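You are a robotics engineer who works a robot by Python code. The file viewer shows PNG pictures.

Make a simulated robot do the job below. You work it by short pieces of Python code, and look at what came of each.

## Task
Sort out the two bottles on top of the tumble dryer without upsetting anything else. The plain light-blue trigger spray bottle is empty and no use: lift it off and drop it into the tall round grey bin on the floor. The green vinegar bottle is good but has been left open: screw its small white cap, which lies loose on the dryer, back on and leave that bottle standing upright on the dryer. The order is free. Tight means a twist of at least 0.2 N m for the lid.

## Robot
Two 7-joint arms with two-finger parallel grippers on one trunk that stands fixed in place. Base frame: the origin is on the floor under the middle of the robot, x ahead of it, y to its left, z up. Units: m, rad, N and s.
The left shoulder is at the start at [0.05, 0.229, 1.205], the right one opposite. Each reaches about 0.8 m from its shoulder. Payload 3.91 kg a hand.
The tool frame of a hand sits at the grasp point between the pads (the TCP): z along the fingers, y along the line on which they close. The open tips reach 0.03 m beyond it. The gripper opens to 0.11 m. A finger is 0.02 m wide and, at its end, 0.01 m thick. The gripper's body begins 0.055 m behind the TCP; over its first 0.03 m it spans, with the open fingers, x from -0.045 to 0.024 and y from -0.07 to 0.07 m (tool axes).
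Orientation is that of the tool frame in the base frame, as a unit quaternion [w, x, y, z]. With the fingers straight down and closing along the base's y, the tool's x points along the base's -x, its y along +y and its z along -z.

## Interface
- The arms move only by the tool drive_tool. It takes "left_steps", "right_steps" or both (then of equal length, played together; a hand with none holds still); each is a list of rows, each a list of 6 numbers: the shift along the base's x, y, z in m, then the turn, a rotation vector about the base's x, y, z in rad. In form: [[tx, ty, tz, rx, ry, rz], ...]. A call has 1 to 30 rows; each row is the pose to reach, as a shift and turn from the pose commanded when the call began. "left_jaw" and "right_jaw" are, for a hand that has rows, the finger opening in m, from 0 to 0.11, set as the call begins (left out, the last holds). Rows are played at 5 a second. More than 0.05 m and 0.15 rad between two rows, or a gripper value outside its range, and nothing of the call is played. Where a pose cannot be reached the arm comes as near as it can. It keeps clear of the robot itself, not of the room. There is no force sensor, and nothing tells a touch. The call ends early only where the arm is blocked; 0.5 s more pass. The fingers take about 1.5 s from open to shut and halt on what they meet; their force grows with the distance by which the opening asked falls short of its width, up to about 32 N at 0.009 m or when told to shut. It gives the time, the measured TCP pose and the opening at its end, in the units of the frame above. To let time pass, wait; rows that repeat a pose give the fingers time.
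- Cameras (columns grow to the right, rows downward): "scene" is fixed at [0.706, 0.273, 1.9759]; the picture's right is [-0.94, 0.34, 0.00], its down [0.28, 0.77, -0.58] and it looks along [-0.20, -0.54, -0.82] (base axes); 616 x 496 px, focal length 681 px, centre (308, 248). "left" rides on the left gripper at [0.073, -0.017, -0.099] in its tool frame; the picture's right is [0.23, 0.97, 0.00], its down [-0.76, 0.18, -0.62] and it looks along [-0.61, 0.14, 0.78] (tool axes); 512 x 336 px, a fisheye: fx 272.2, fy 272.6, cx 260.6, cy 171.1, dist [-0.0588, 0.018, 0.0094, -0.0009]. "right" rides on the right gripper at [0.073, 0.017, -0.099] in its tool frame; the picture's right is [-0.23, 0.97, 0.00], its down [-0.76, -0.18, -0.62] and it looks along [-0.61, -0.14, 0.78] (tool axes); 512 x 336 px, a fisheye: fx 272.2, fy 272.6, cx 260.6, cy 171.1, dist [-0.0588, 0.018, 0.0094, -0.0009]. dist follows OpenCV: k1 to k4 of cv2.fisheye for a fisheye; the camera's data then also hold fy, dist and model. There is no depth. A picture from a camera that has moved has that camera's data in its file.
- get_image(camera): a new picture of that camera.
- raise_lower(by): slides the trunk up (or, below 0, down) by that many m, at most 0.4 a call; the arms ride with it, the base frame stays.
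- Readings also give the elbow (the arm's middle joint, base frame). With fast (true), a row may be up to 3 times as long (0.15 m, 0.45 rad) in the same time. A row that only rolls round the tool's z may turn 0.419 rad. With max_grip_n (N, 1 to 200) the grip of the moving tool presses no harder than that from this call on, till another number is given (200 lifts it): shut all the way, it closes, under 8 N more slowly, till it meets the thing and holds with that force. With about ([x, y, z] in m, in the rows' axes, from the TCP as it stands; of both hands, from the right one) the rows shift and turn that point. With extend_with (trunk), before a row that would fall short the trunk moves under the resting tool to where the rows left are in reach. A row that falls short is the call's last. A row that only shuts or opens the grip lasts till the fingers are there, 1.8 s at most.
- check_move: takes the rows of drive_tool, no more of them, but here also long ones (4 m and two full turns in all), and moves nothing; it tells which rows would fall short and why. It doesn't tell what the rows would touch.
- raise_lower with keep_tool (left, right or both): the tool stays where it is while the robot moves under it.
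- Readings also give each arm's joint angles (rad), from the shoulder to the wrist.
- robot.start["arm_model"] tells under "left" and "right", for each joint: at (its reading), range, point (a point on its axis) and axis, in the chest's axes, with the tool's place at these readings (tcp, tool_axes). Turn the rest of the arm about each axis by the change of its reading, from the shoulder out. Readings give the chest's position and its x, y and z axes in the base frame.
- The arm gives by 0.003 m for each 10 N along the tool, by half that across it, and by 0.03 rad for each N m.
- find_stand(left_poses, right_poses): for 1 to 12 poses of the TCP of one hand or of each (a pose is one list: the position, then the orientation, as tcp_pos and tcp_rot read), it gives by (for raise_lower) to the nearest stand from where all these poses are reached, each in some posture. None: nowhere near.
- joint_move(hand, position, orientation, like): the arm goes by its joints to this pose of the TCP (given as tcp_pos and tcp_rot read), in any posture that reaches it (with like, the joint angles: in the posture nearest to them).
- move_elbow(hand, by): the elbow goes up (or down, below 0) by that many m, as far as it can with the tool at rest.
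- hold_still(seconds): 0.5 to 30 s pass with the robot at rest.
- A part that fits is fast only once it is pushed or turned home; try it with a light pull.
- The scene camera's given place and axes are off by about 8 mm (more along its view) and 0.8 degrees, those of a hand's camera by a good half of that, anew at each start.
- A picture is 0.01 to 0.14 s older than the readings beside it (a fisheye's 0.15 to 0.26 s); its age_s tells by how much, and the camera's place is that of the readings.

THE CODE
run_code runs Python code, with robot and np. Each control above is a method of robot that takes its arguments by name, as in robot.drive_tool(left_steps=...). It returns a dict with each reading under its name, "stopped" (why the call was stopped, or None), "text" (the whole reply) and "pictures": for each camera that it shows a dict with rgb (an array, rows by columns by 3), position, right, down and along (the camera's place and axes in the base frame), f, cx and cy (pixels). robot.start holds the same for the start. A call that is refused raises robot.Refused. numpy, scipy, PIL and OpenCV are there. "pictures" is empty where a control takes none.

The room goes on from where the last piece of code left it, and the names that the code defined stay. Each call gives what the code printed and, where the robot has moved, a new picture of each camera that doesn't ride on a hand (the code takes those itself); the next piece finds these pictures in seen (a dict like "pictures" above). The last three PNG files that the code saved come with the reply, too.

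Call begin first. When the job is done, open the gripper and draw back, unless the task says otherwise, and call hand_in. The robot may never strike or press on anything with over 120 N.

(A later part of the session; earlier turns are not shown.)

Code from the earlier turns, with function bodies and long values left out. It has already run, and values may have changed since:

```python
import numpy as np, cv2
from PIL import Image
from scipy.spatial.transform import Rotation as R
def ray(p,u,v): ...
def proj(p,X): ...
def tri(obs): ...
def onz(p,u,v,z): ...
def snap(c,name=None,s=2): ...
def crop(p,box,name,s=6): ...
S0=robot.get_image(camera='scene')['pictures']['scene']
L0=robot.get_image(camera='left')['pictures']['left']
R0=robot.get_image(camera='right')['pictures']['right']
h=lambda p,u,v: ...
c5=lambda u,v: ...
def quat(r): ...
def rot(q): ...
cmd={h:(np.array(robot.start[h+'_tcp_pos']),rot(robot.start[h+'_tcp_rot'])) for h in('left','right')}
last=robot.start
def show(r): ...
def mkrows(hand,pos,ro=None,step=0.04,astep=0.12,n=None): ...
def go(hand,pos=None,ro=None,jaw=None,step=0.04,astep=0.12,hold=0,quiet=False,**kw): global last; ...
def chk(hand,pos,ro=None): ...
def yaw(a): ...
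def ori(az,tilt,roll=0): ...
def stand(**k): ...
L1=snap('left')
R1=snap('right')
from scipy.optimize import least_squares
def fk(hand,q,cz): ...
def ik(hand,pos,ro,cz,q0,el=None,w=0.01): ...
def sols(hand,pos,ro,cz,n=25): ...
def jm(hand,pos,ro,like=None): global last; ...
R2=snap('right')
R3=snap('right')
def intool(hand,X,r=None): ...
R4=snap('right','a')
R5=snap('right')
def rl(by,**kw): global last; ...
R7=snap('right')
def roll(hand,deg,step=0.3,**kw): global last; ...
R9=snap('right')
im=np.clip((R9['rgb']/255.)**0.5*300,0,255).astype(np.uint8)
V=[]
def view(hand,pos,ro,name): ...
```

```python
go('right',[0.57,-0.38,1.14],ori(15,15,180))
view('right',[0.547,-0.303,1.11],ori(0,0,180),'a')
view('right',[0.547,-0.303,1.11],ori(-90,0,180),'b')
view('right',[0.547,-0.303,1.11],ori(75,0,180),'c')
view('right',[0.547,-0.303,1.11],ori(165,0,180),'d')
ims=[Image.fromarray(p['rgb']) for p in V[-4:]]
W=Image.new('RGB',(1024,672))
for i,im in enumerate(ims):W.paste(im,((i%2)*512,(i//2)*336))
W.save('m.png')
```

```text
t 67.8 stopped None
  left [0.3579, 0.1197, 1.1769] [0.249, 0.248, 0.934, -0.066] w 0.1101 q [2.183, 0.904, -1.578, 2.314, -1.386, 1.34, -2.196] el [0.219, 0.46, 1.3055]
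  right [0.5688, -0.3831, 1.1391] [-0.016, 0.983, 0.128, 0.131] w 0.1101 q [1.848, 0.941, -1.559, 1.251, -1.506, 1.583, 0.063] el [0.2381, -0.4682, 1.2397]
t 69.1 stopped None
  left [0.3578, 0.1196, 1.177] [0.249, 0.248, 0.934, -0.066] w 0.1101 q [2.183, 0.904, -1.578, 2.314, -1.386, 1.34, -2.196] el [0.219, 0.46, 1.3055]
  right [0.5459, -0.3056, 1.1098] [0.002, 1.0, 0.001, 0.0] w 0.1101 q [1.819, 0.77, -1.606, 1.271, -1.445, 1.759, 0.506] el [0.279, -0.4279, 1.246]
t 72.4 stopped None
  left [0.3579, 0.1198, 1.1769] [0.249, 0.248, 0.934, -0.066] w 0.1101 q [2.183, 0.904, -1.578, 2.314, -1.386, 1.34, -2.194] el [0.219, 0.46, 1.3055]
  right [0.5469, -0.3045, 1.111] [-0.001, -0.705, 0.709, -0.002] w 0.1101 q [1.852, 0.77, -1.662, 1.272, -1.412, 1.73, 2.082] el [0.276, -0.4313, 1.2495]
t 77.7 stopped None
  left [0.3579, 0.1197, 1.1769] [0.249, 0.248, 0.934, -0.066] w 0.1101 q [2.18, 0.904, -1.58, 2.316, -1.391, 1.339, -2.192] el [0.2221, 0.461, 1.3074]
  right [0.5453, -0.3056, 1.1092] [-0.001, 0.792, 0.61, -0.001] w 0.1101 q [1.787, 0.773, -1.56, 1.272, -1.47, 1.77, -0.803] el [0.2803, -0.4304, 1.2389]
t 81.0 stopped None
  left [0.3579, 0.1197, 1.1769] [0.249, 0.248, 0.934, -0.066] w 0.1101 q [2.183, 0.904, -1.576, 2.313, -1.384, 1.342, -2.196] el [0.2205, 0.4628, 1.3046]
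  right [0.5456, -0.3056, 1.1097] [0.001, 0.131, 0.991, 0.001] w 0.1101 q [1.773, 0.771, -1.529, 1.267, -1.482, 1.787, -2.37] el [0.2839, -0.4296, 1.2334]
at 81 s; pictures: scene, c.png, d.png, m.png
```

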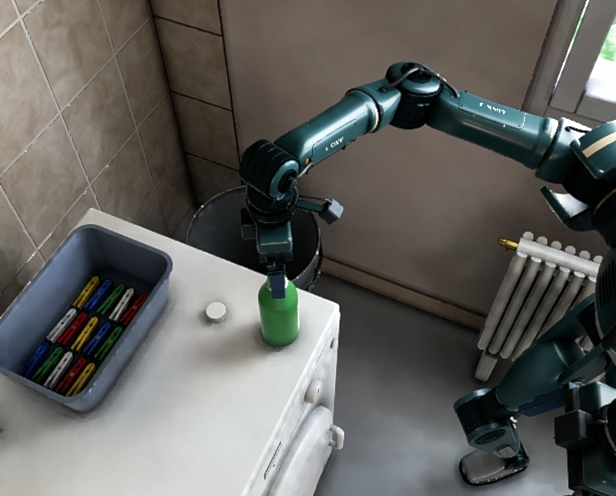

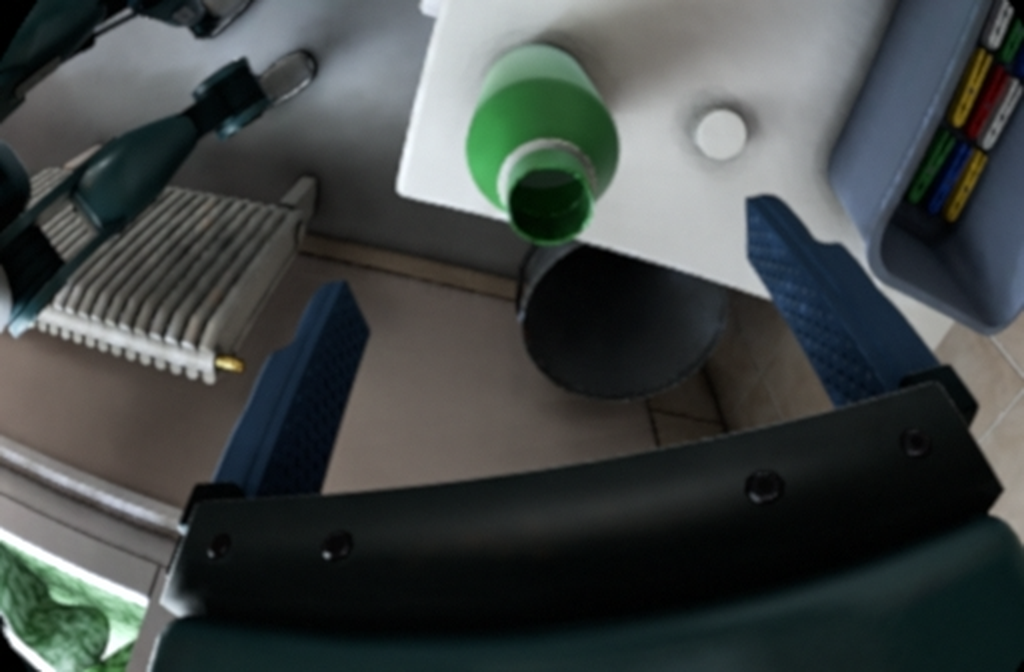

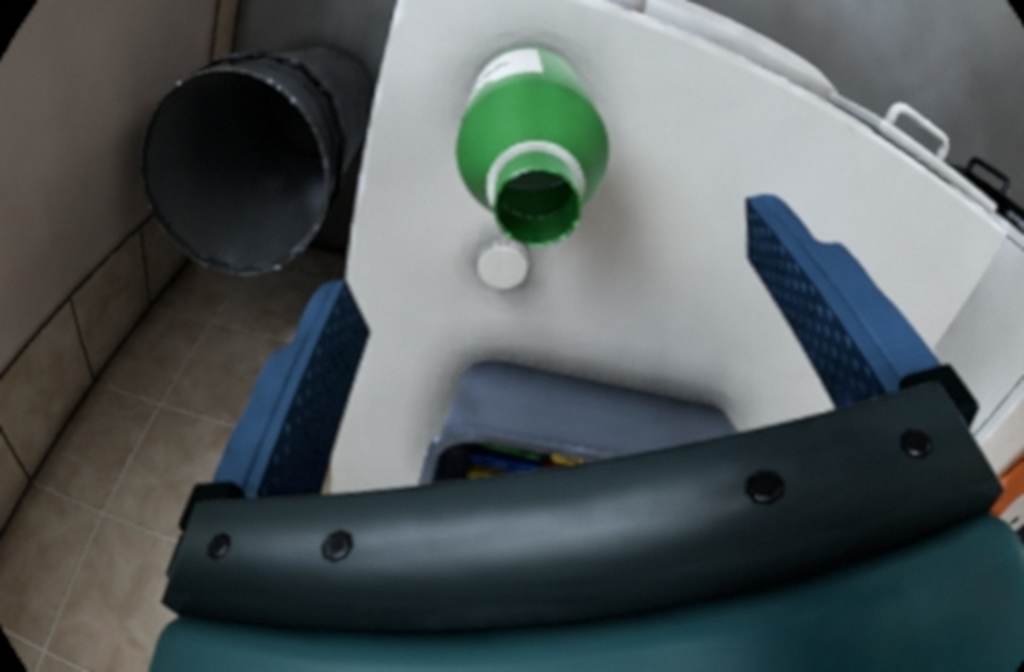

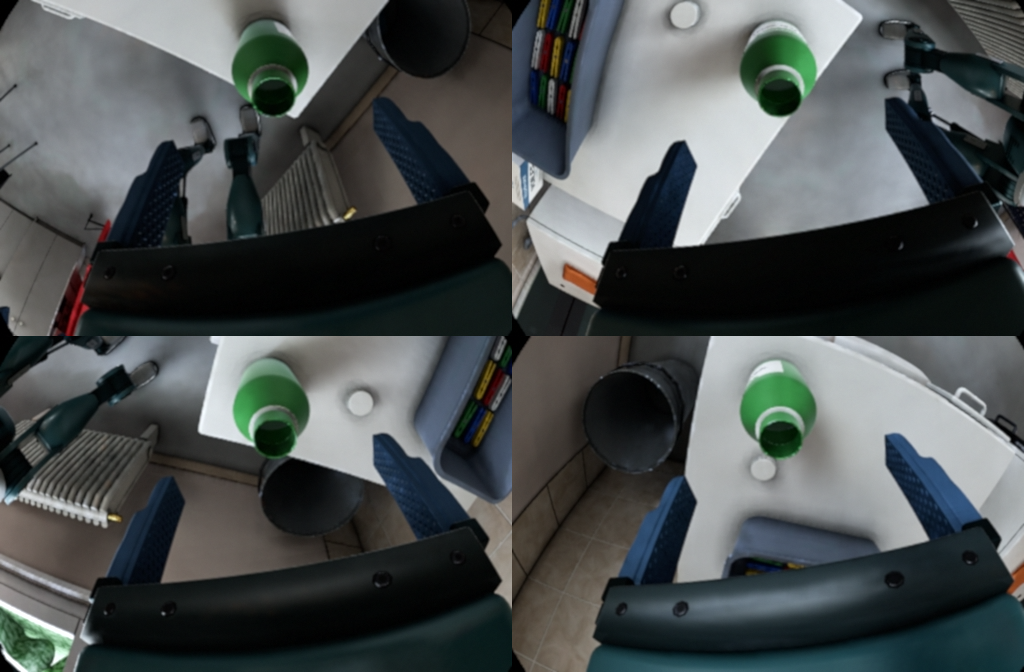

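```python
def corr(p,d):
    M=np.stack([p['right'],p['down'],p['along']],1);U,_,Vt=np.linalg.svd(M);M=U@Vt
    M2=M@R.from_rotvec(d[3:6]).as_matrix()
    q=dict(p);q['position']=np.array(p['position'])+M@d[:3];q['right'],q['down'],q['along']=M2.T
    return q
def circ(c,r,n=48):
    a=np.linspace(0,2*np.pi,n,endpoint=False);return np.array(c)+r*np.stack([np.cos(a),np.sin(a),0*a],1)
def tile(items,name,half=32,s=5,cols=4):
    # items: (pic,(u,v),[3D point sets])
    n=len(items);W=Image.new('RGB',(cols*2*half*s,((n+cols-1)//cols)*2*half*s))
    for i,(p,(u,v),sets) in enumerate(items):
        u0,v0=int(round(u))-half,int(round(v))-half
        im=np.array(Image.fromarray(p['rgb']).crop((u0,v0,u0+2*half,v0+2*half)).resize((2*half*s,2*half*s),Image.BICUBIC))
        im=np.ascontiguousarray((255*(im/255.)**0.75).astype(np.uint8))
        for X in sets:
            for x,y in proj(p,X): cv2.circle(im,(int(round((x-u0+.5)*s-.5)),int(round((y-v0+.5)*s-.5))),1,(255,0,0),-1)
        W.paste(Image.fromarray(im),((i%cols)*2*half*s,(i//cols)*2*half*s))
    W.save(name+'.png')
obs={'mouth':[h(R0,733,345),h(R1,360,94),h(R2,243,22),h(R3,36,142),h(R4,38,123),h(V[0],488,452),h(V[1],256,290),h(V[2],543,194),h(V[3],535,194),h(V[4],550,206),h(V[5],538,207)],
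'cap':[h(R0,616,327),h(R2,316,13),h(R3,249,50),h(R4,246,43),h(V[0],535,188),h(V[1],548,163),h(V[3],345,28),h(V[4],720,135),h(V[5],503,267)],
'corner':[h(R0,641,107),h(V[0],620,456),h(V[1],386,431),h(V[2],584,237),h(V[3],700,37),h(V[4],397,191)]}
def ba(obs,wts={'corner':0.3}):
    names=list(obs);x0=np.r_[np.zeros(6),np.concatenate([tri(obs[n])[0] for n in names])]
    def f(x):
        e=[x[:3]/0.004*0.5,x[3:6]/0.01*0.5]
        for i,n in enumerate(names):
            for p,u,v in obs[n]: e.append((proj(corr(p,x[:6]),x[6+3*i:9+3*i])[0]-[u,v])*wts.get(n,1))
        return np.concatenate(e)
    s=least_squares(f,x0,loss='soft_l1');print(s.x[:6].round(4),np.round(s.fun[6:],1))
    return s.x[:6],{n:s.x[6+3*i:9+3*i] for i,n in enumerate(names)}
dR,P=ba(obs);print(P)
tile([(corr(p,dR),(u,v),[circ(P['mouth'],0.0143,24)]) for p,u,v in obs['mouth']],'a',half=32,s=4)
tile([(corr(p,dR),(u,v),[circ(P['cap'],0.017,24)]) for p,u,v in obs['cap']],'b',half=25,s=5)
```

```text
[-0.0064 -0.0008  0.0032 -0.0033 -0.0032  0.0081] [ 1.5  0.1 -1.3  0.1 -2.5  0.2  0.2  1.1  1.  -4.6 -0.4 -0.7 -0.1  0.1
 -0.1 -0.9  1.3  2.1  0.3  0.5 -0.9 -0.3  0.2  0.5 -0.4  0.2 -0.3 -0.1
  0.3 -1.4  0.3  0.1  0.  -0.3 -0.2  1.4  1.1  0.4 -0.8 -0.6 -0.  -0.
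 -0.5 -0.2 -0.3 -0.1  0.5 -0.4  0.5 -0.1 -0.1  0. ]
{'mouth': array([ 0.54794768, -0.30706144,  1.03763321]), 'cap': array([ 0.64887171, -0.38330355,  0.86544324]), 'corner': array([ 0.4254389 , -0.32319865,  0.84426899])}
at 81 s; pictures: a.png, b.png
```

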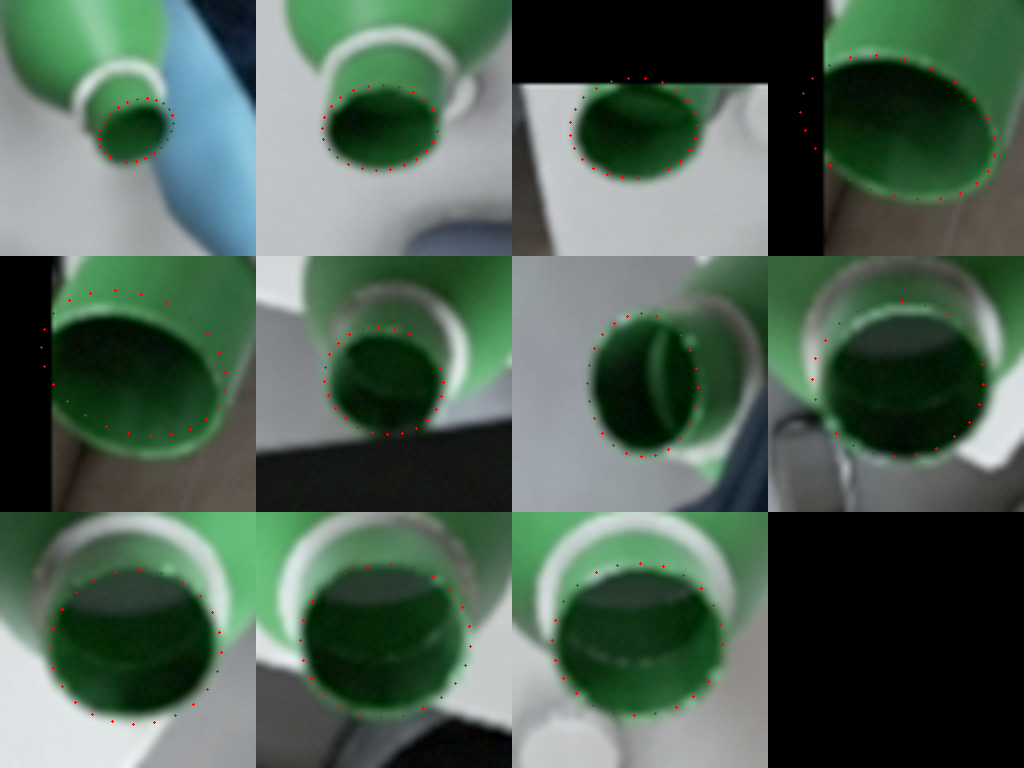

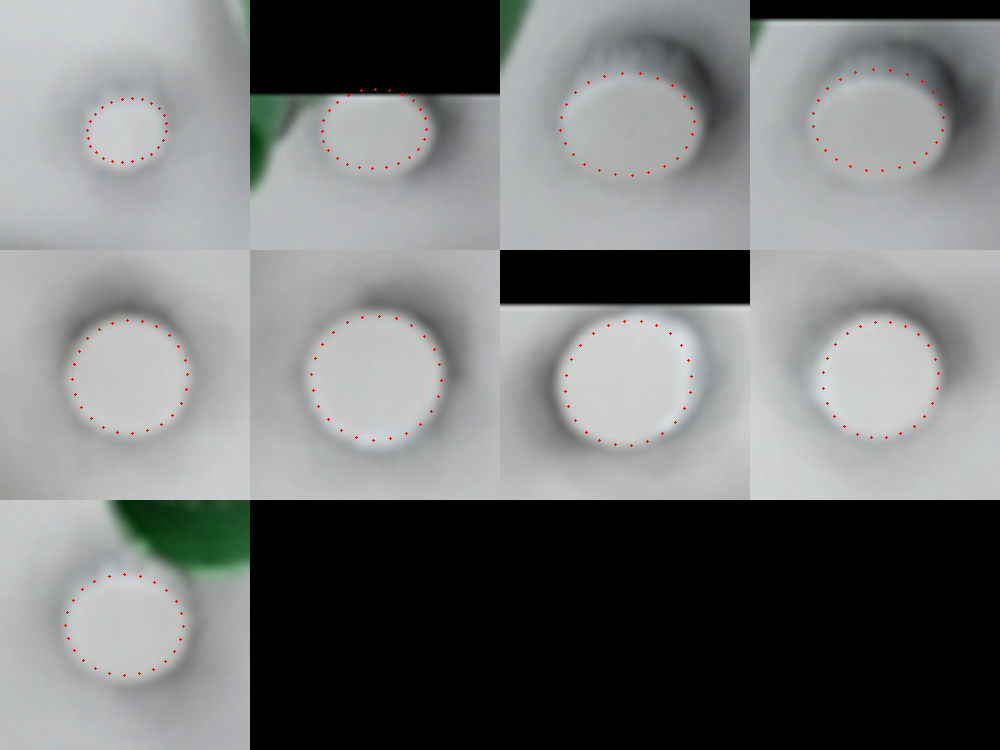

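```python
p=V[5]
tips=np.array([[0.01,-0.055,0.03],[-0.01,-0.055,0.03],[0.01,0.055,0.03],[-0.01,0.055,0.03],[0,0,0.03],[0,0,0]])
Xw=p['tcp']+p['rot'].apply(tips)
print((proj(p,Xw)*2+.5).round(1));print((proj(corr(p,dR),Xw)*2+.5).round(1))
tile([(corr(p,dR),(178,150),[Xw]),(corr(p,dR),(378,115),[Xw])],'a',half=32,s=8,cols=2)
cR=lambda p:corr(p,dR)
print('basket corner',tri([h(cR(V[0]),575,58),h(cR(V[1]),685,100),h(cR(V[4]),872,268)]))
for z in(0.95,0.96,0.97):print(onz(cR(V[0]),575/2,58/2,z),onz(cR(V[1]),685/2,100/2,z),onz(cR(V[0]),400/2,48/2,z))
c=P['cap']
tile([(cR(q),proj(cR(q),c)[0],[circ(c,0.018,24),circ(c-[0,0,0.018],0.018,24)]) for q in (R3,R4,R5)]+[(L1,proj(L1,c)[0],[])],'b',half=25,s=5)
```

```text
[[324.5 274.9]
 [350.5 328.5]
 [710.6 194.4]
 [714.2 258. ]
 [517.1 262.5]
 [516.3 328.8]]
[[342.1 275.3]
 [368.6 330.3]
 [737.1 192.6]
 [739.5 256.6]
 [541.9 261.7]
 [546.6 330. ]]
basket corner (array([ 0.6902, -0.4467,  0.9732]), [0.0026, 0.0054, 0.0028])
[ 0.698  -0.4503  0.95  ] [ 0.6924 -0.4493  0.95  ] [ 0.7666 -0.367   0.95  ]
[ 0.6956 -0.4487  0.96  ] [ 0.6889 -0.4484  0.96  ] [ 0.7621 -0.3681  0.96  ]
[ 0.6932 -0.4472  0.97  ] [ 0.6854 -0.4475  0.97  ] [ 0.7575 -0.3691  0.97  ]
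at 81 s; pictures: a.png, b.png
```

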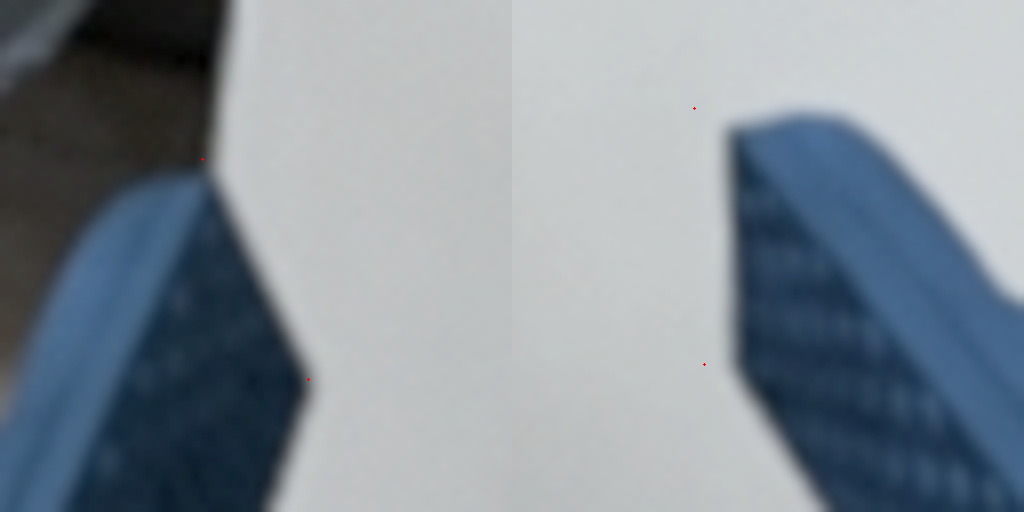

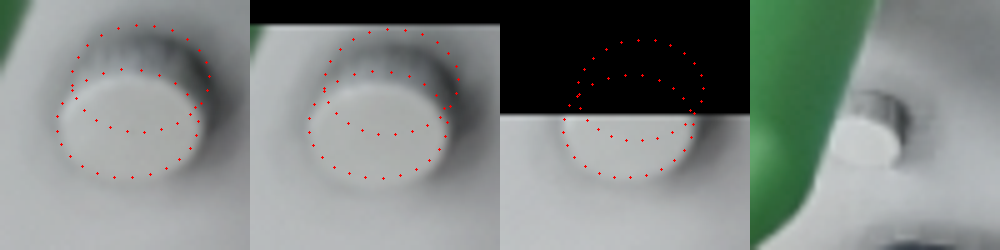

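```python
m=P['mouth']
def ring(z,r,c=None):
    c=m if c is None else c
    return circ([c[0],c[1],z],r,36)
tile([(cR(q),proj(cR(q),[m[0],m[1],0.95])[0],[ring(0.85,0.032),ring(0.975,0.032),ring(1.02,0.018)]) for q in (R0,V[1],V[0])]+[(q,proj(q,[m[0],m[1],0.95])[0],[ring(0.85,0.032),ring(0.975,0.032),ring(1.02,0.018)]) for q in (L0,L1,S0)],'a',half=65,s=3,cols=3)
for az in(-45,-55,-65):
  for tl in (90,80):
    print('az',az,tl)
    for pos in ([0.548,-0.307,0.93],[0.635,-0.195,0.94]):
        q,e,a,pts=ik('left',np.array(pos),ori(az,tl,180),1.10,[1.26,-0.2,-1.7,0.91,-0.58,-0.59,-1.08]);print(q.round(2),round(e,4),pts[3].round(2),pts[5].round(2))
```

```text
az -45 90
[ 1.24 -0.36 -1.75  0.89 -0.6  -0.56 -1.12] 0.0 [0.32 0.1  1.  ] [ 0.41 -0.17  0.93]
[ 1.27 -0.07 -1.64  0.96 -0.84 -0.35 -0.92] 0.0 [0.34 0.19 1.01] [ 0.5  -0.06  0.94]
az -45 80
[ 1.39 -0.36 -1.84  0.94 -0.13 -0.54 -1.34] 0.0 [0.33 0.1  1.04] [ 0.42 -0.17  0.96]
[ 1.47 -0.09 -1.88  1.01 -0.3  -0.33 -1.12] 0.0 [0.36 0.18 1.06] [ 0.5  -0.06  0.97]
az -55 90
[ 1.22 -0.31 -1.69  0.87 -0.92 -0.34 -0.87] 0.0 [0.32 0.12 1.  ] [ 0.44 -0.15  0.93]
[ 1.46 -0.11 -2.03  0.88 -1.34 -0.41 -0.02] 0.0 [0.35 0.18 1.06] [ 0.53 -0.04  0.94]
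az -55 80
[ 1.42 -0.32 -1.88  0.92 -0.32 -0.32 -1.14] 0.0 [0.33 0.11 1.05] [ 0.44 -0.15  0.96]
[ 1.36 -0.05 -1.67  0.93 -0.6  -0.04 -1.08] 0.0 [0.35 0.19 1.03] [ 0.53 -0.04  0.97]
az -65 90
[ 1.43 -0.36 -2.1   0.78 -1.35 -0.43  0.04] 0.0 [0.33 0.1  1.05] [ 0.47 -0.13  0.93]
[ 1.56 -0.24 -2.47  0.71 -1.51 -0.66  0.58] 0.0 [0.35 0.14 1.08] [ 0.55 -0.02  0.94]
az -65 80
[ 1.3  -0.28 -1.67  0.84 -0.63 -0.02 -1.12] 0.0 [0.33 0.12 1.02] [ 0.47 -0.14  0.96]
[ 1.27 -0.08 -1.45  0.77 -0.55  0.29 -1.37] 0.0 [0.34 0.18 1.01] [ 0.56 -0.03  0.97]
at 81 s; pictures: a.png
```

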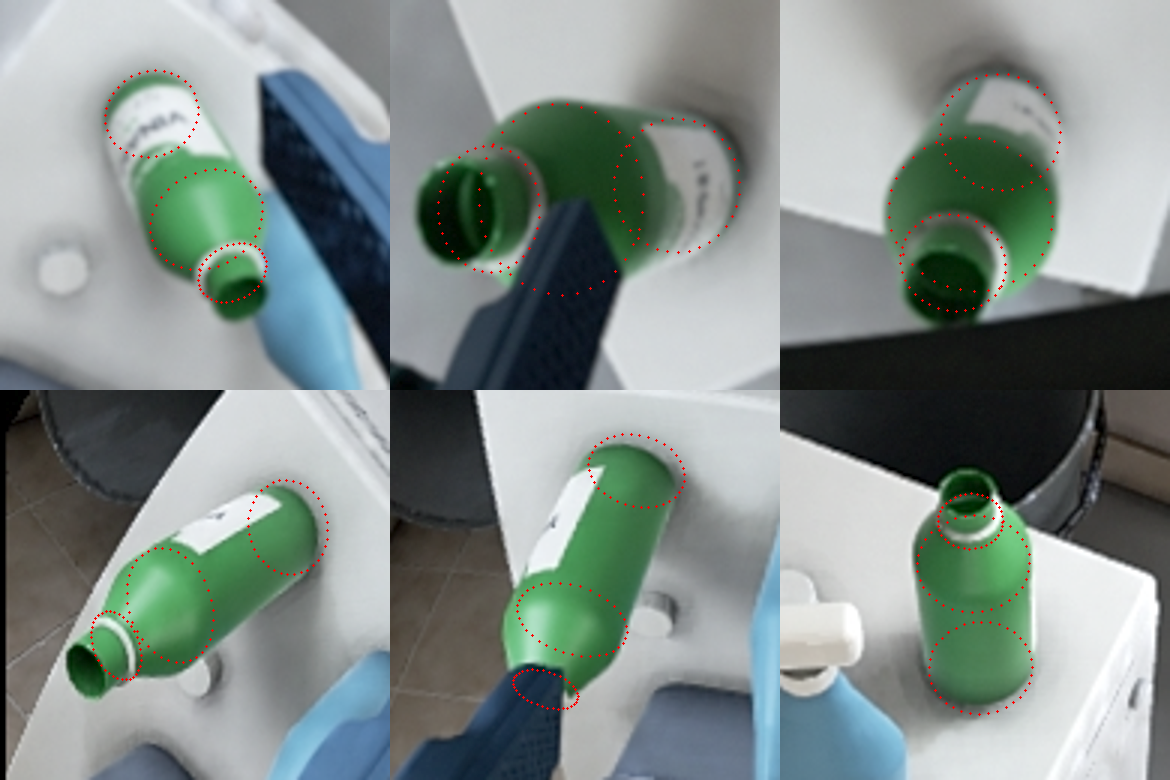

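```python
go('right',[0.547,-0.303,1.16],ori(165,0,180))
go('right',[0.55,-0.47,1.25],ori(-20,15,0))
rl(1.10-last['chest position'][2])
oL=ori(-46,90,180)
PL0=np.array([0.43,-0.10,1.0])
qa=np.array(last['left_joint angles'])
qb,e,a,pts=ik('left',PL0,oL,1.10,[1.2,0.2,-1.6,1.8,-0.5,-1.0,-1.1]);print(qb.round(2),e)
for s in np.linspace(0,1,9):
    p,r_,pts=fk('left',qa+(qb-qa)*s,1.10);print(p.round(3),pts[3].round(3),pts[5].round(3))
```

```text
t 81.8 stopped None
  left [0.3579, 0.1198, 1.1768] [0.249, 0.248, 0.934, -0.066] w 0.1101 q [2.183, 0.904, -1.576, 2.313, -1.384, 1.342, -2.196] el [0.2205, 0.4628, 1.3046]
  right [0.5462, -0.304, 1.1607] [0.001, 0.132, 0.991, 0.002] w 0.1101 q [1.854, 0.728, -1.501, 1.187, -1.463, 1.885, -2.393] el [0.2844, -0.4215, 1.2555]
t 83.3 stopped None
  left [0.358, 0.1198, 1.1768] [0.249, 0.248, 0.934, -0.067] w 0.1101 q [2.182, 0.904, -1.578, 2.316, -1.389, 1.34, -2.194] el [0.2188, 0.4615, 1.3048]
  right [0.5491, -0.4712, 1.2489] [0.129, 0.172, 0.976, -0.022] w 0.1101 q [2.046, 0.874, -1.52, 0.937, -1.676, 1.841, -2.765] el [0.2397, -0.4522, 1.2837]
t 84.9 stopped None
  left [0.3583, 0.1206, 1.0907] [0.25, 0.248, 0.934, -0.067] w 0.1101 q [2.192, 0.902, -1.588, 2.313, -1.386, 1.335, -2.196] el [0.2211, 0.4591, 1.2213]
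  right [0.5483, -0.4724, 1.1618] [0.129, 0.173, 0.976, -0.023] w 0.1101 q [2.056, 0.874, -1.541, 0.939, -1.663, 1.836, -2.761] el [0.2406, -0.4567, 1.199]
[0.0003, 0.0007, 1.0993] [-0.317, 0.186]
[ 1.41  0.4  -1.78  2.14 -0.37 -0.98 -1.39] 2.251839124611219e-06
[0.359 0.12  1.092] [0.219 0.46  1.221] [0.276 0.167 1.257]
[0.337 0.055 1.071] [0.243 0.446 1.21 ] [0.296 0.151 1.229]
[ 0.316 -0.002  1.067] [0.265 0.432 1.196] [0.31  0.135 1.199]
[ 0.305 -0.048  1.076] [0.285 0.417 1.178] [0.321 0.118 1.167]
[ 0.312 -0.082  1.088] [0.303 0.401 1.157] [0.326 0.102 1.133]
[ 0.335 -0.104  1.092] [0.317 0.384 1.133] [0.327 0.085 1.099]
[ 0.369 -0.115  1.081] [0.328 0.367 1.107] [0.322 0.069 1.065]
[ 0.404 -0.113  1.049] [0.336 0.349 1.078] [0.313 0.053 1.032]
[ 0.43 -0.1   1.  ] [0.339 0.33  1.049] [0.298 0.037 1.   ]
at 85 s; pictures: scene
```

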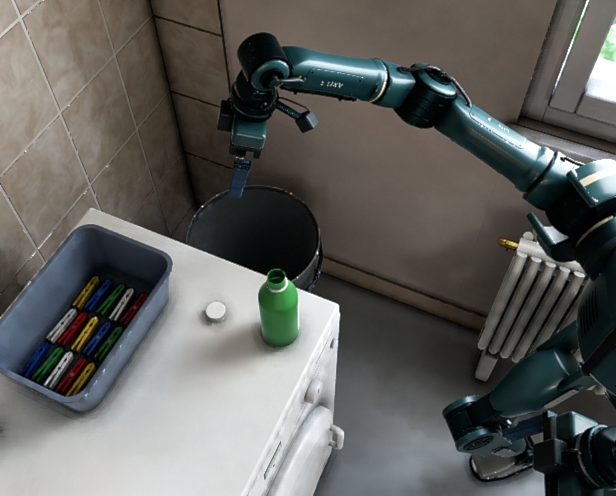

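```python
jm('left',PL0,oL,qb)
zl=oL.as_matrix()[:,2]
B0=np.array([m[0],m[1],0.935])
chk('left',B0-0.10*zl,oL)
Lp=view('left',B0-0.10*zl,oL,'left')
chk('left',B0,oL)
Xw=Lp['tcp']+Lp['rot'].apply(tips);print((proj(Lp,Xw)*2+.5).round(1))
print(proj(Lp,[B0,[m[0],m[1],0.85]])*2)
```

```text
t 88.3 stopped None
  left [0.4302, -0.1006, 1.0003] [0.277, 0.651, -0.278, 0.65] w 0.1101 q [1.395, 0.403, -1.745, 2.14, -0.347, -0.965, -1.431] el [0.3367, 0.3333, 1.0395]
  right [0.5482, -0.4702, 1.1608] [0.129, 0.17, 0.977, -0.022] w 0.1101 q [2.059, 0.867, -1.541, 0.93, -1.665, 1.84, -2.765] el [0.2384, -0.4534, 1.1953]
every row is in reach
t 89.6 stopped None
  left [0.4778, -0.2332, 0.9347] [0.277, 0.651, -0.278, 0.65] w 0.1101 q [1.246, -0.037, -1.751, 1.524, -0.482, -0.826, -1.335] el [0.3409, 0.1973, 0.9966]
  right [0.5482, -0.4702, 1.1611] [0.13, 0.17, 0.977, -0.022] w 0.1101 q [2.061, 0.867, -1.541, 0.927, -1.665, 1.84, -2.766] el [0.2401, -0.4521, 1.1975]
every row is in reach
[[331.8 199.4]
 [328.5 262.9]
 [719.4 279.2]
 [693.3 332.7]
 [526.3 267.3]
 [527.2 335. ]]
[[525.97985727 172.74648452]
 [484.28212334 340.66757541]]
at 90 s; pictures: scene, left.png
```

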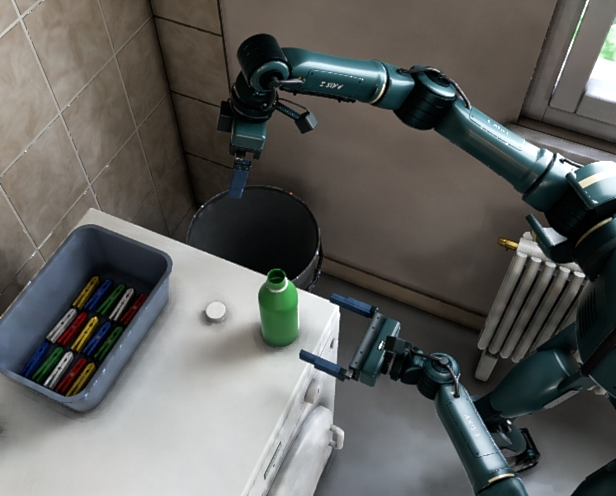

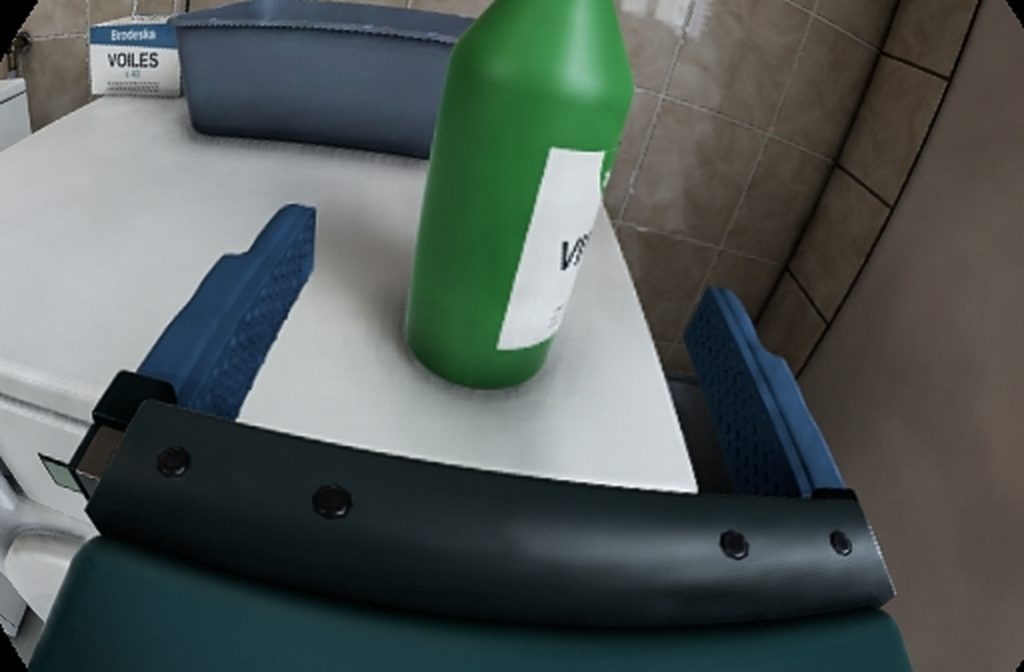

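```python
go('left',B0-0.03*zl,oL,step=0.02)
go('left',B0,oL,step=0.01)
Lp2=view('left',B0,oL,'left')
Rp=snap('right')
```

```text
t 90.9 stopped None
  left [0.5259, -0.2857, 0.9341] [0.278, 0.65, -0.279, 0.649] w 0.1101 q [1.241, -0.229, -1.709, 1.134, -0.529, -0.628, -1.253] el [0.3275, 0.1392, 0.9958]
  right [0.5483, -0.4703, 1.1608] [0.129, 0.17, 0.977, -0.022] w 0.1101 q [2.059, 0.867, -1.541, 0.927, -1.665, 1.84, -2.766] el [0.2401, -0.4521, 1.1975]
t 91.9 stopped None
  left [0.546, -0.3049, 0.9358] [0.278, 0.65, -0.278, 0.65] w 0.1101 q [1.234, -0.33, -1.688, 0.935, -0.585, -0.532, -1.196] el [0.32, 0.1114, 0.997]
  right [0.5482, -0.4703, 1.1608] [0.129, 0.17, 0.977, -0.022] w 0.1101 q [2.059, 0.867, -1.541, 0.927, -1.665, 1.84, -2.766] el [0.2401, -0.4521, 1.1975]
t 92.5 stopped None
  left [0.5462, -0.3046, 0.9358] [0.277, 0.651, -0.279, 0.65] w 0.1101 q [1.234, -0.328, -1.688, 0.937, -0.585, -0.532, -1.196] el [0.3184, 0.1096, 0.9958]
  right [0.5483, -0.4704, 1.1608] [0.129, 0.17, 0.977, -0.022] w 0.1101 q [2.059, 0.867, -1.541, 0.927, -1.665, 1.84, -2.766] el [0.2401, -0.4521, 1.1975]
at 93 s; pictures: scene, left.png, right.png
```

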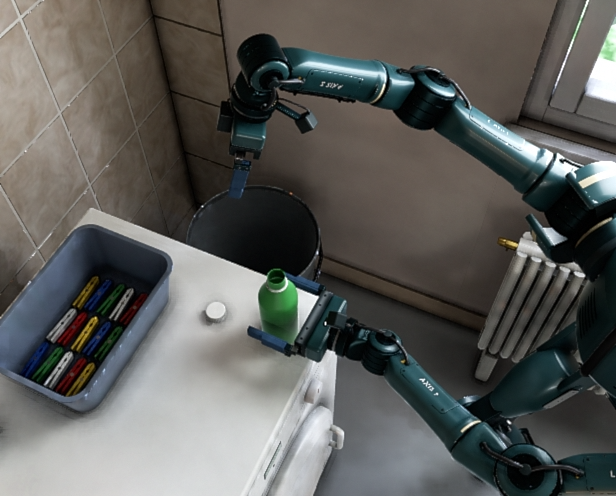

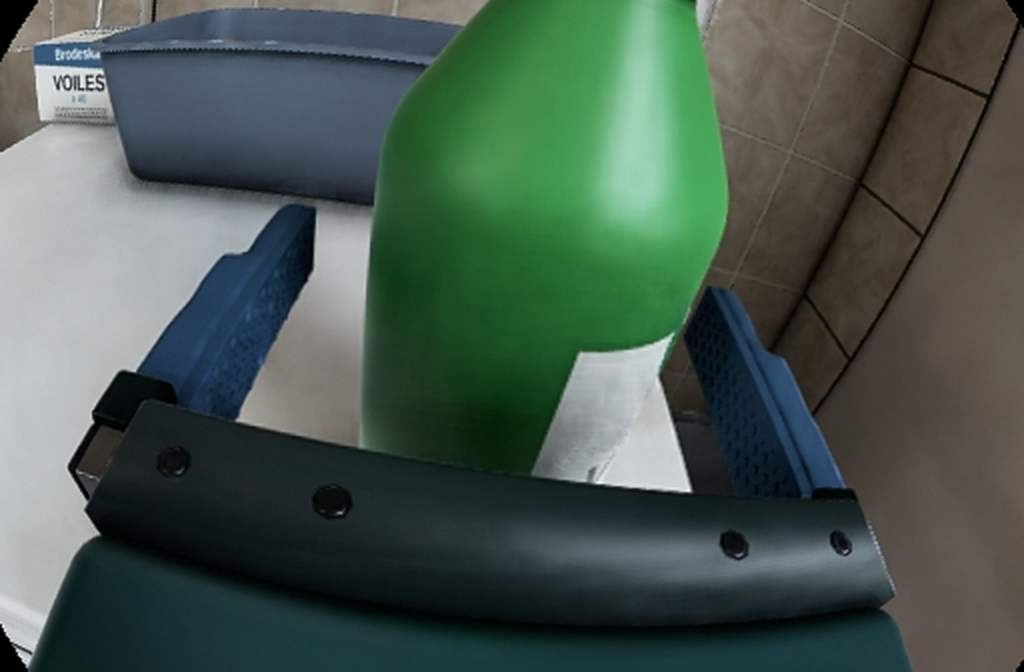

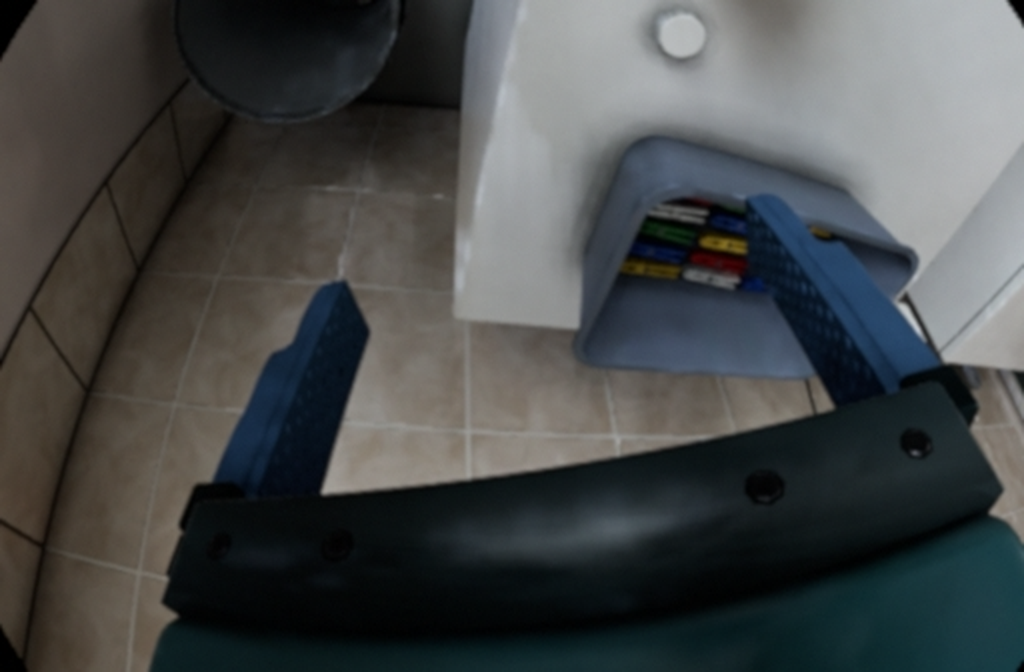

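```python
go('left',jaw=0.074,hold=2,quiet=True)
go('left',jaw=0.0,max_grip_n=7,hold=4)
go('left',jaw=0.0,max_grip_n=22,hold=3)
La=snap('left','a')
go('left',B0+[0,0,0.012],oL,step=0.003,hold=2)
Lb=snap('left')
```

```text
t 95.5 stopped None
  left [0.5483, -0.305, 0.9343] [0.274, 0.652, -0.275, 0.651] w 0.0655 q [1.23, -0.333, -1.686, 0.93, -0.585, -0.538, -1.197] el [0.3199, 0.1086, 0.9964]
  right [0.5483, -0.4704, 1.1607] [0.129, 0.17, 0.977, -0.022] w 0.1101 q [2.059, 0.867, -1.541, 0.927, -1.665, 1.84, -2.766] el [0.2401, -0.4521, 1.1975]
t 96.4 stopped None
  left [0.5483, -0.305, 0.9343] [0.275, 0.652, -0.275, 0.651] w 0.0654 q [1.23, -0.333, -1.686, 0.93, -0.585, -0.538, -1.197] el [0.3199, 0.1086, 0.9964]
  right [0.5483, -0.4704, 1.1607] [0.129, 0.17, 0.977, -0.022] w 0.1101 q [2.059, 0.867, -1.541, 0.927, -1.665, 1.84, -2.766] el [0.2401, -0.4521, 1.1975]
t 97.9 stopped None
  left [0.5494, -0.3061, 0.9476] [0.275, 0.652, -0.277, 0.65] w 0.0654 q [1.267, -0.33, -1.698, 0.949, -0.532, -0.546, -1.211] el [0.3202, 0.1111, 1.0075]
  right [0.5484, -0.4706, 1.1605] [0.128, 0.172, 0.976, -0.023] w 0.1101 q [2.058, 0.871, -1.541, 0.934, -1.663, 1.838, -2.765] el [0.2429, -0.4549, 1.1941]
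at 98 s; pictures: scene, a.png, left.png
```

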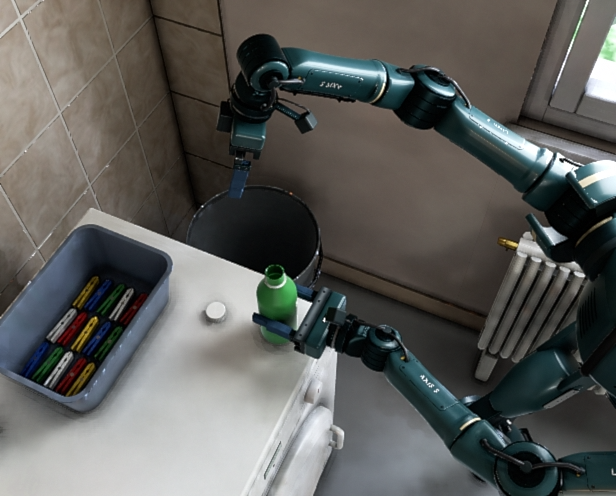

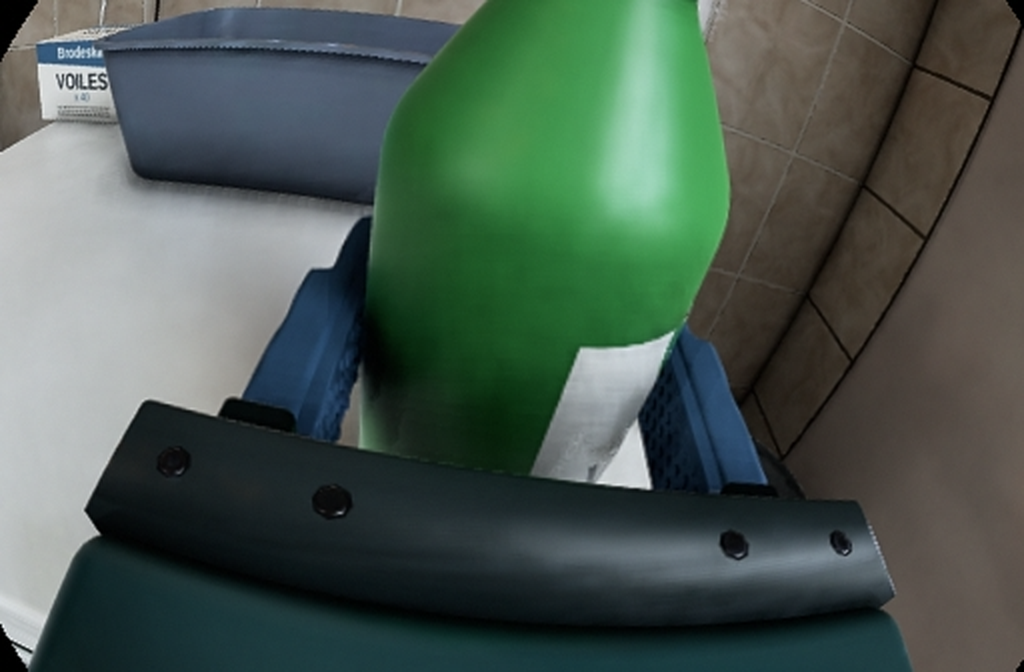

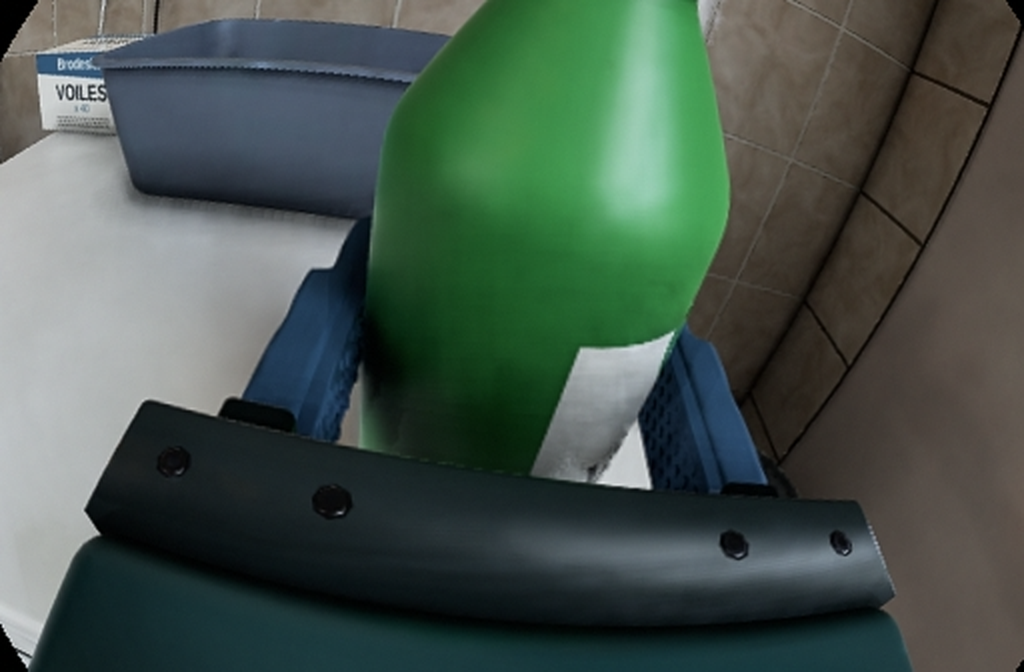

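```python
def smooth(hand,pos,ro=None,n=15,hold=2,**kw):
    global last
    p0,r0=cmd[hand];pos=np.array(pos,float);ro=r0 if ro is None else ro
    d=pos-p0;rv=(ro*r0.inv()).as_rotvec()
    ss=[(1-np.cos(np.pi*i/n))/2 for i in range(1,n+1)]+[1]*hold
    r=robot.drive_tool(**{hand+'_steps':[list(map(float,np.r_[d*s,rv*s])) for s in ss]},**kw);last=r;show(r)
    if r['stopped']: print(r['text']);cmd[hand]=(np.array(r[hand+'_tcp_pos']),rot(r[hand+'_tcp_rot']))
    else: cmd[hand]=(pos,ro)
    return r
B1=np.array([0.665,-0.17,0.935])
chk('left',B1+[0,0,0.012],oL)
smooth('left',B1+[0,0,0.012],oL,n=22)
smooth('left',B1,oL,n=6)
c=P['cap']
for az,tl,ro_ in[(-40,12,0),(-40,15,0),(-30,12,0)]:
    o=ori(az,tl,ro_);T=np.array([c[0],c[1],0.856])-0.03*o.as_matrix()[:,2]
    q,e,a,pts=ik('right',T,o,1.10,last['right_joint angles']);print(q.round(2),round(e,4),pts[3].round(3),pts[5].round(3))
Lb=snap('left')
```

```text
every row is in reach
t 102.9 stopped None
  left [0.6647, -0.17, 0.9475] [0.275, 0.652, -0.276, 0.65] w 0.0654 q [1.197, -0.056, -1.412, 0.876, -1.098, -0.159, -0.867] el [0.3382, 0.1915, 0.9877]
  right [0.5486, -0.4704, 1.1605] [0.129, 0.172, 0.976, -0.023] w 0.1101 q [2.058, 0.869, -1.541, 0.932, -1.665, 1.838, -2.765] el [0.2429, -0.4549, 1.1941]
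t 104.6 stopped None
  left [0.6651, -0.1699, 0.9351] [0.276, 0.651, -0.277, 0.65] w 0.0654 q [1.134, -0.077, -1.312, 0.843, -1.293, -0.119, -0.789] el [0.3309, 0.1865, 0.97]
  right [0.5485, -0.4704, 1.1606] [0.129, 0.172, 0.976, -0.023] w 0.1101 q [2.058, 0.869, -1.541, 0.932, -1.665, 1.838, -2.765] el [0.2429, -0.4549, 1.1941]
[ 1.53  0.61 -1.61  0.79 -1.72  1.38 -2.24] 0.0 [ 0.316 -0.389  1.089] [ 0.614 -0.354  1.071]
[ 1.54  0.64 -1.62  0.88 -1.76  1.35 -2.17] 0.0 [ 0.31  -0.399  1.09 ] [ 0.605 -0.347  1.069]
[ 1.53  0.63 -1.6   0.82 -1.7   1.35 -2.41] 0.0 [ 0.311 -0.397  1.089] [ 0.609 -0.36   1.071]
at 105 s; pictures: scene, left.png
```

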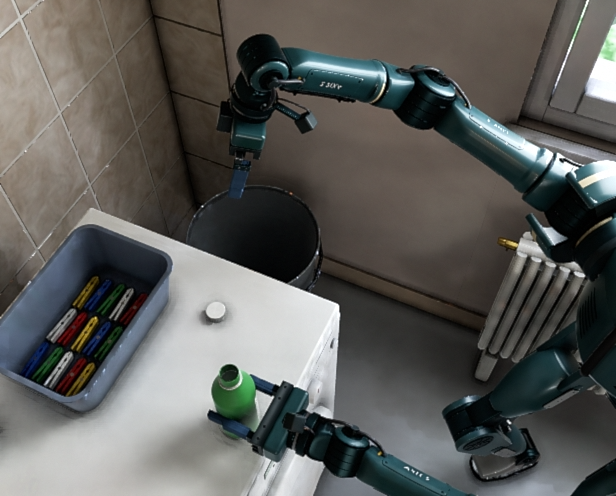

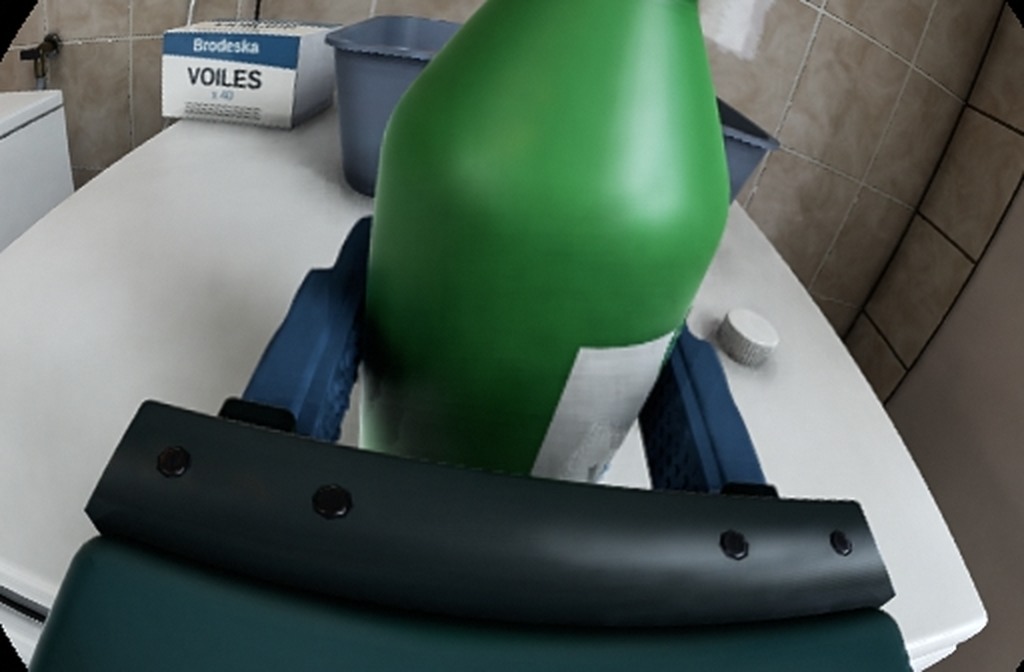

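```python
oc=ori(-42,12,0);zc=oc.as_matrix()[:,2]
def tipto(X,o): return np.array(X)-0.03*o.as_matrix()[:,2]
go('right',tipto([c[0]-0.02,c[1]+0.01,1.06],oc),oc,jaw=0.06,step=0.03)
go('right',tipto([c[0]-0.006,c[1]+0.005,0.94],oc),oc,step=0.02)
pa=view('right',tipto([c[0],c[1],0.895],oc),oc,'right')
Lc=snap('left')
tile([(cR(pa),proj(cR(pa),c)[0],[circ(c,0.018,36),circ([c[0],c[1],0.85],0.018,36)]),(Lc,proj(Lc,c)[0],[circ(c,0.018,24)])],'a',half=50,s=5,cols=2)
```

```text
t 106.1 stopped None
  left [0.6652, -0.1697, 0.9351] [0.275, 0.652, -0.276, 0.651] w 0.0654 q [1.134, -0.077, -1.316, 0.843, -1.288, -0.119, -0.792] el [0.3297, 0.1866, 0.969]
  right [0.6229, -0.3701, 1.0856] [0.097, 0.358, 0.928, -0.039] w 0.0752 q [1.885, 0.559, -1.573, 0.737, -1.682, 1.752, -2.262] el [0.3121, -0.3766, 1.1789]
t 108.2 stopped None
  left [0.6652, -0.1695, 0.9351] [0.275, 0.652, -0.276, 0.651] w 0.0654 q [1.134, -0.077, -1.314, 0.843, -1.286, -0.119, -0.792] el [0.3297, 0.1866, 0.969]
  right [0.6394, -0.3766, 0.968] [0.097, 0.356, 0.929, -0.036] w 0.0601 q [1.681, 0.616, -1.588, 0.824, -1.703, 1.543, -2.206] el [0.3137, -0.3886, 1.1228]
t 109.2 stopped None
  left [0.6652, -0.1695, 0.9351] [0.275, 0.652, -0.276, 0.651] w 0.0654 q [1.134, -0.077, -1.314, 0.843, -1.288, -0.119, -0.792] el [0.3297, 0.1866, 0.969]
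  right [0.6451, -0.3802, 0.9235] [0.096, 0.356, 0.929, -0.036] w 0.0601 q [1.604, 0.6, -1.595, 0.784, -1.712, 1.459, -2.218] el [0.3151, -0.389, 1.1033]
at 109 s; pictures: scene, right.png, left.png, a.png
```

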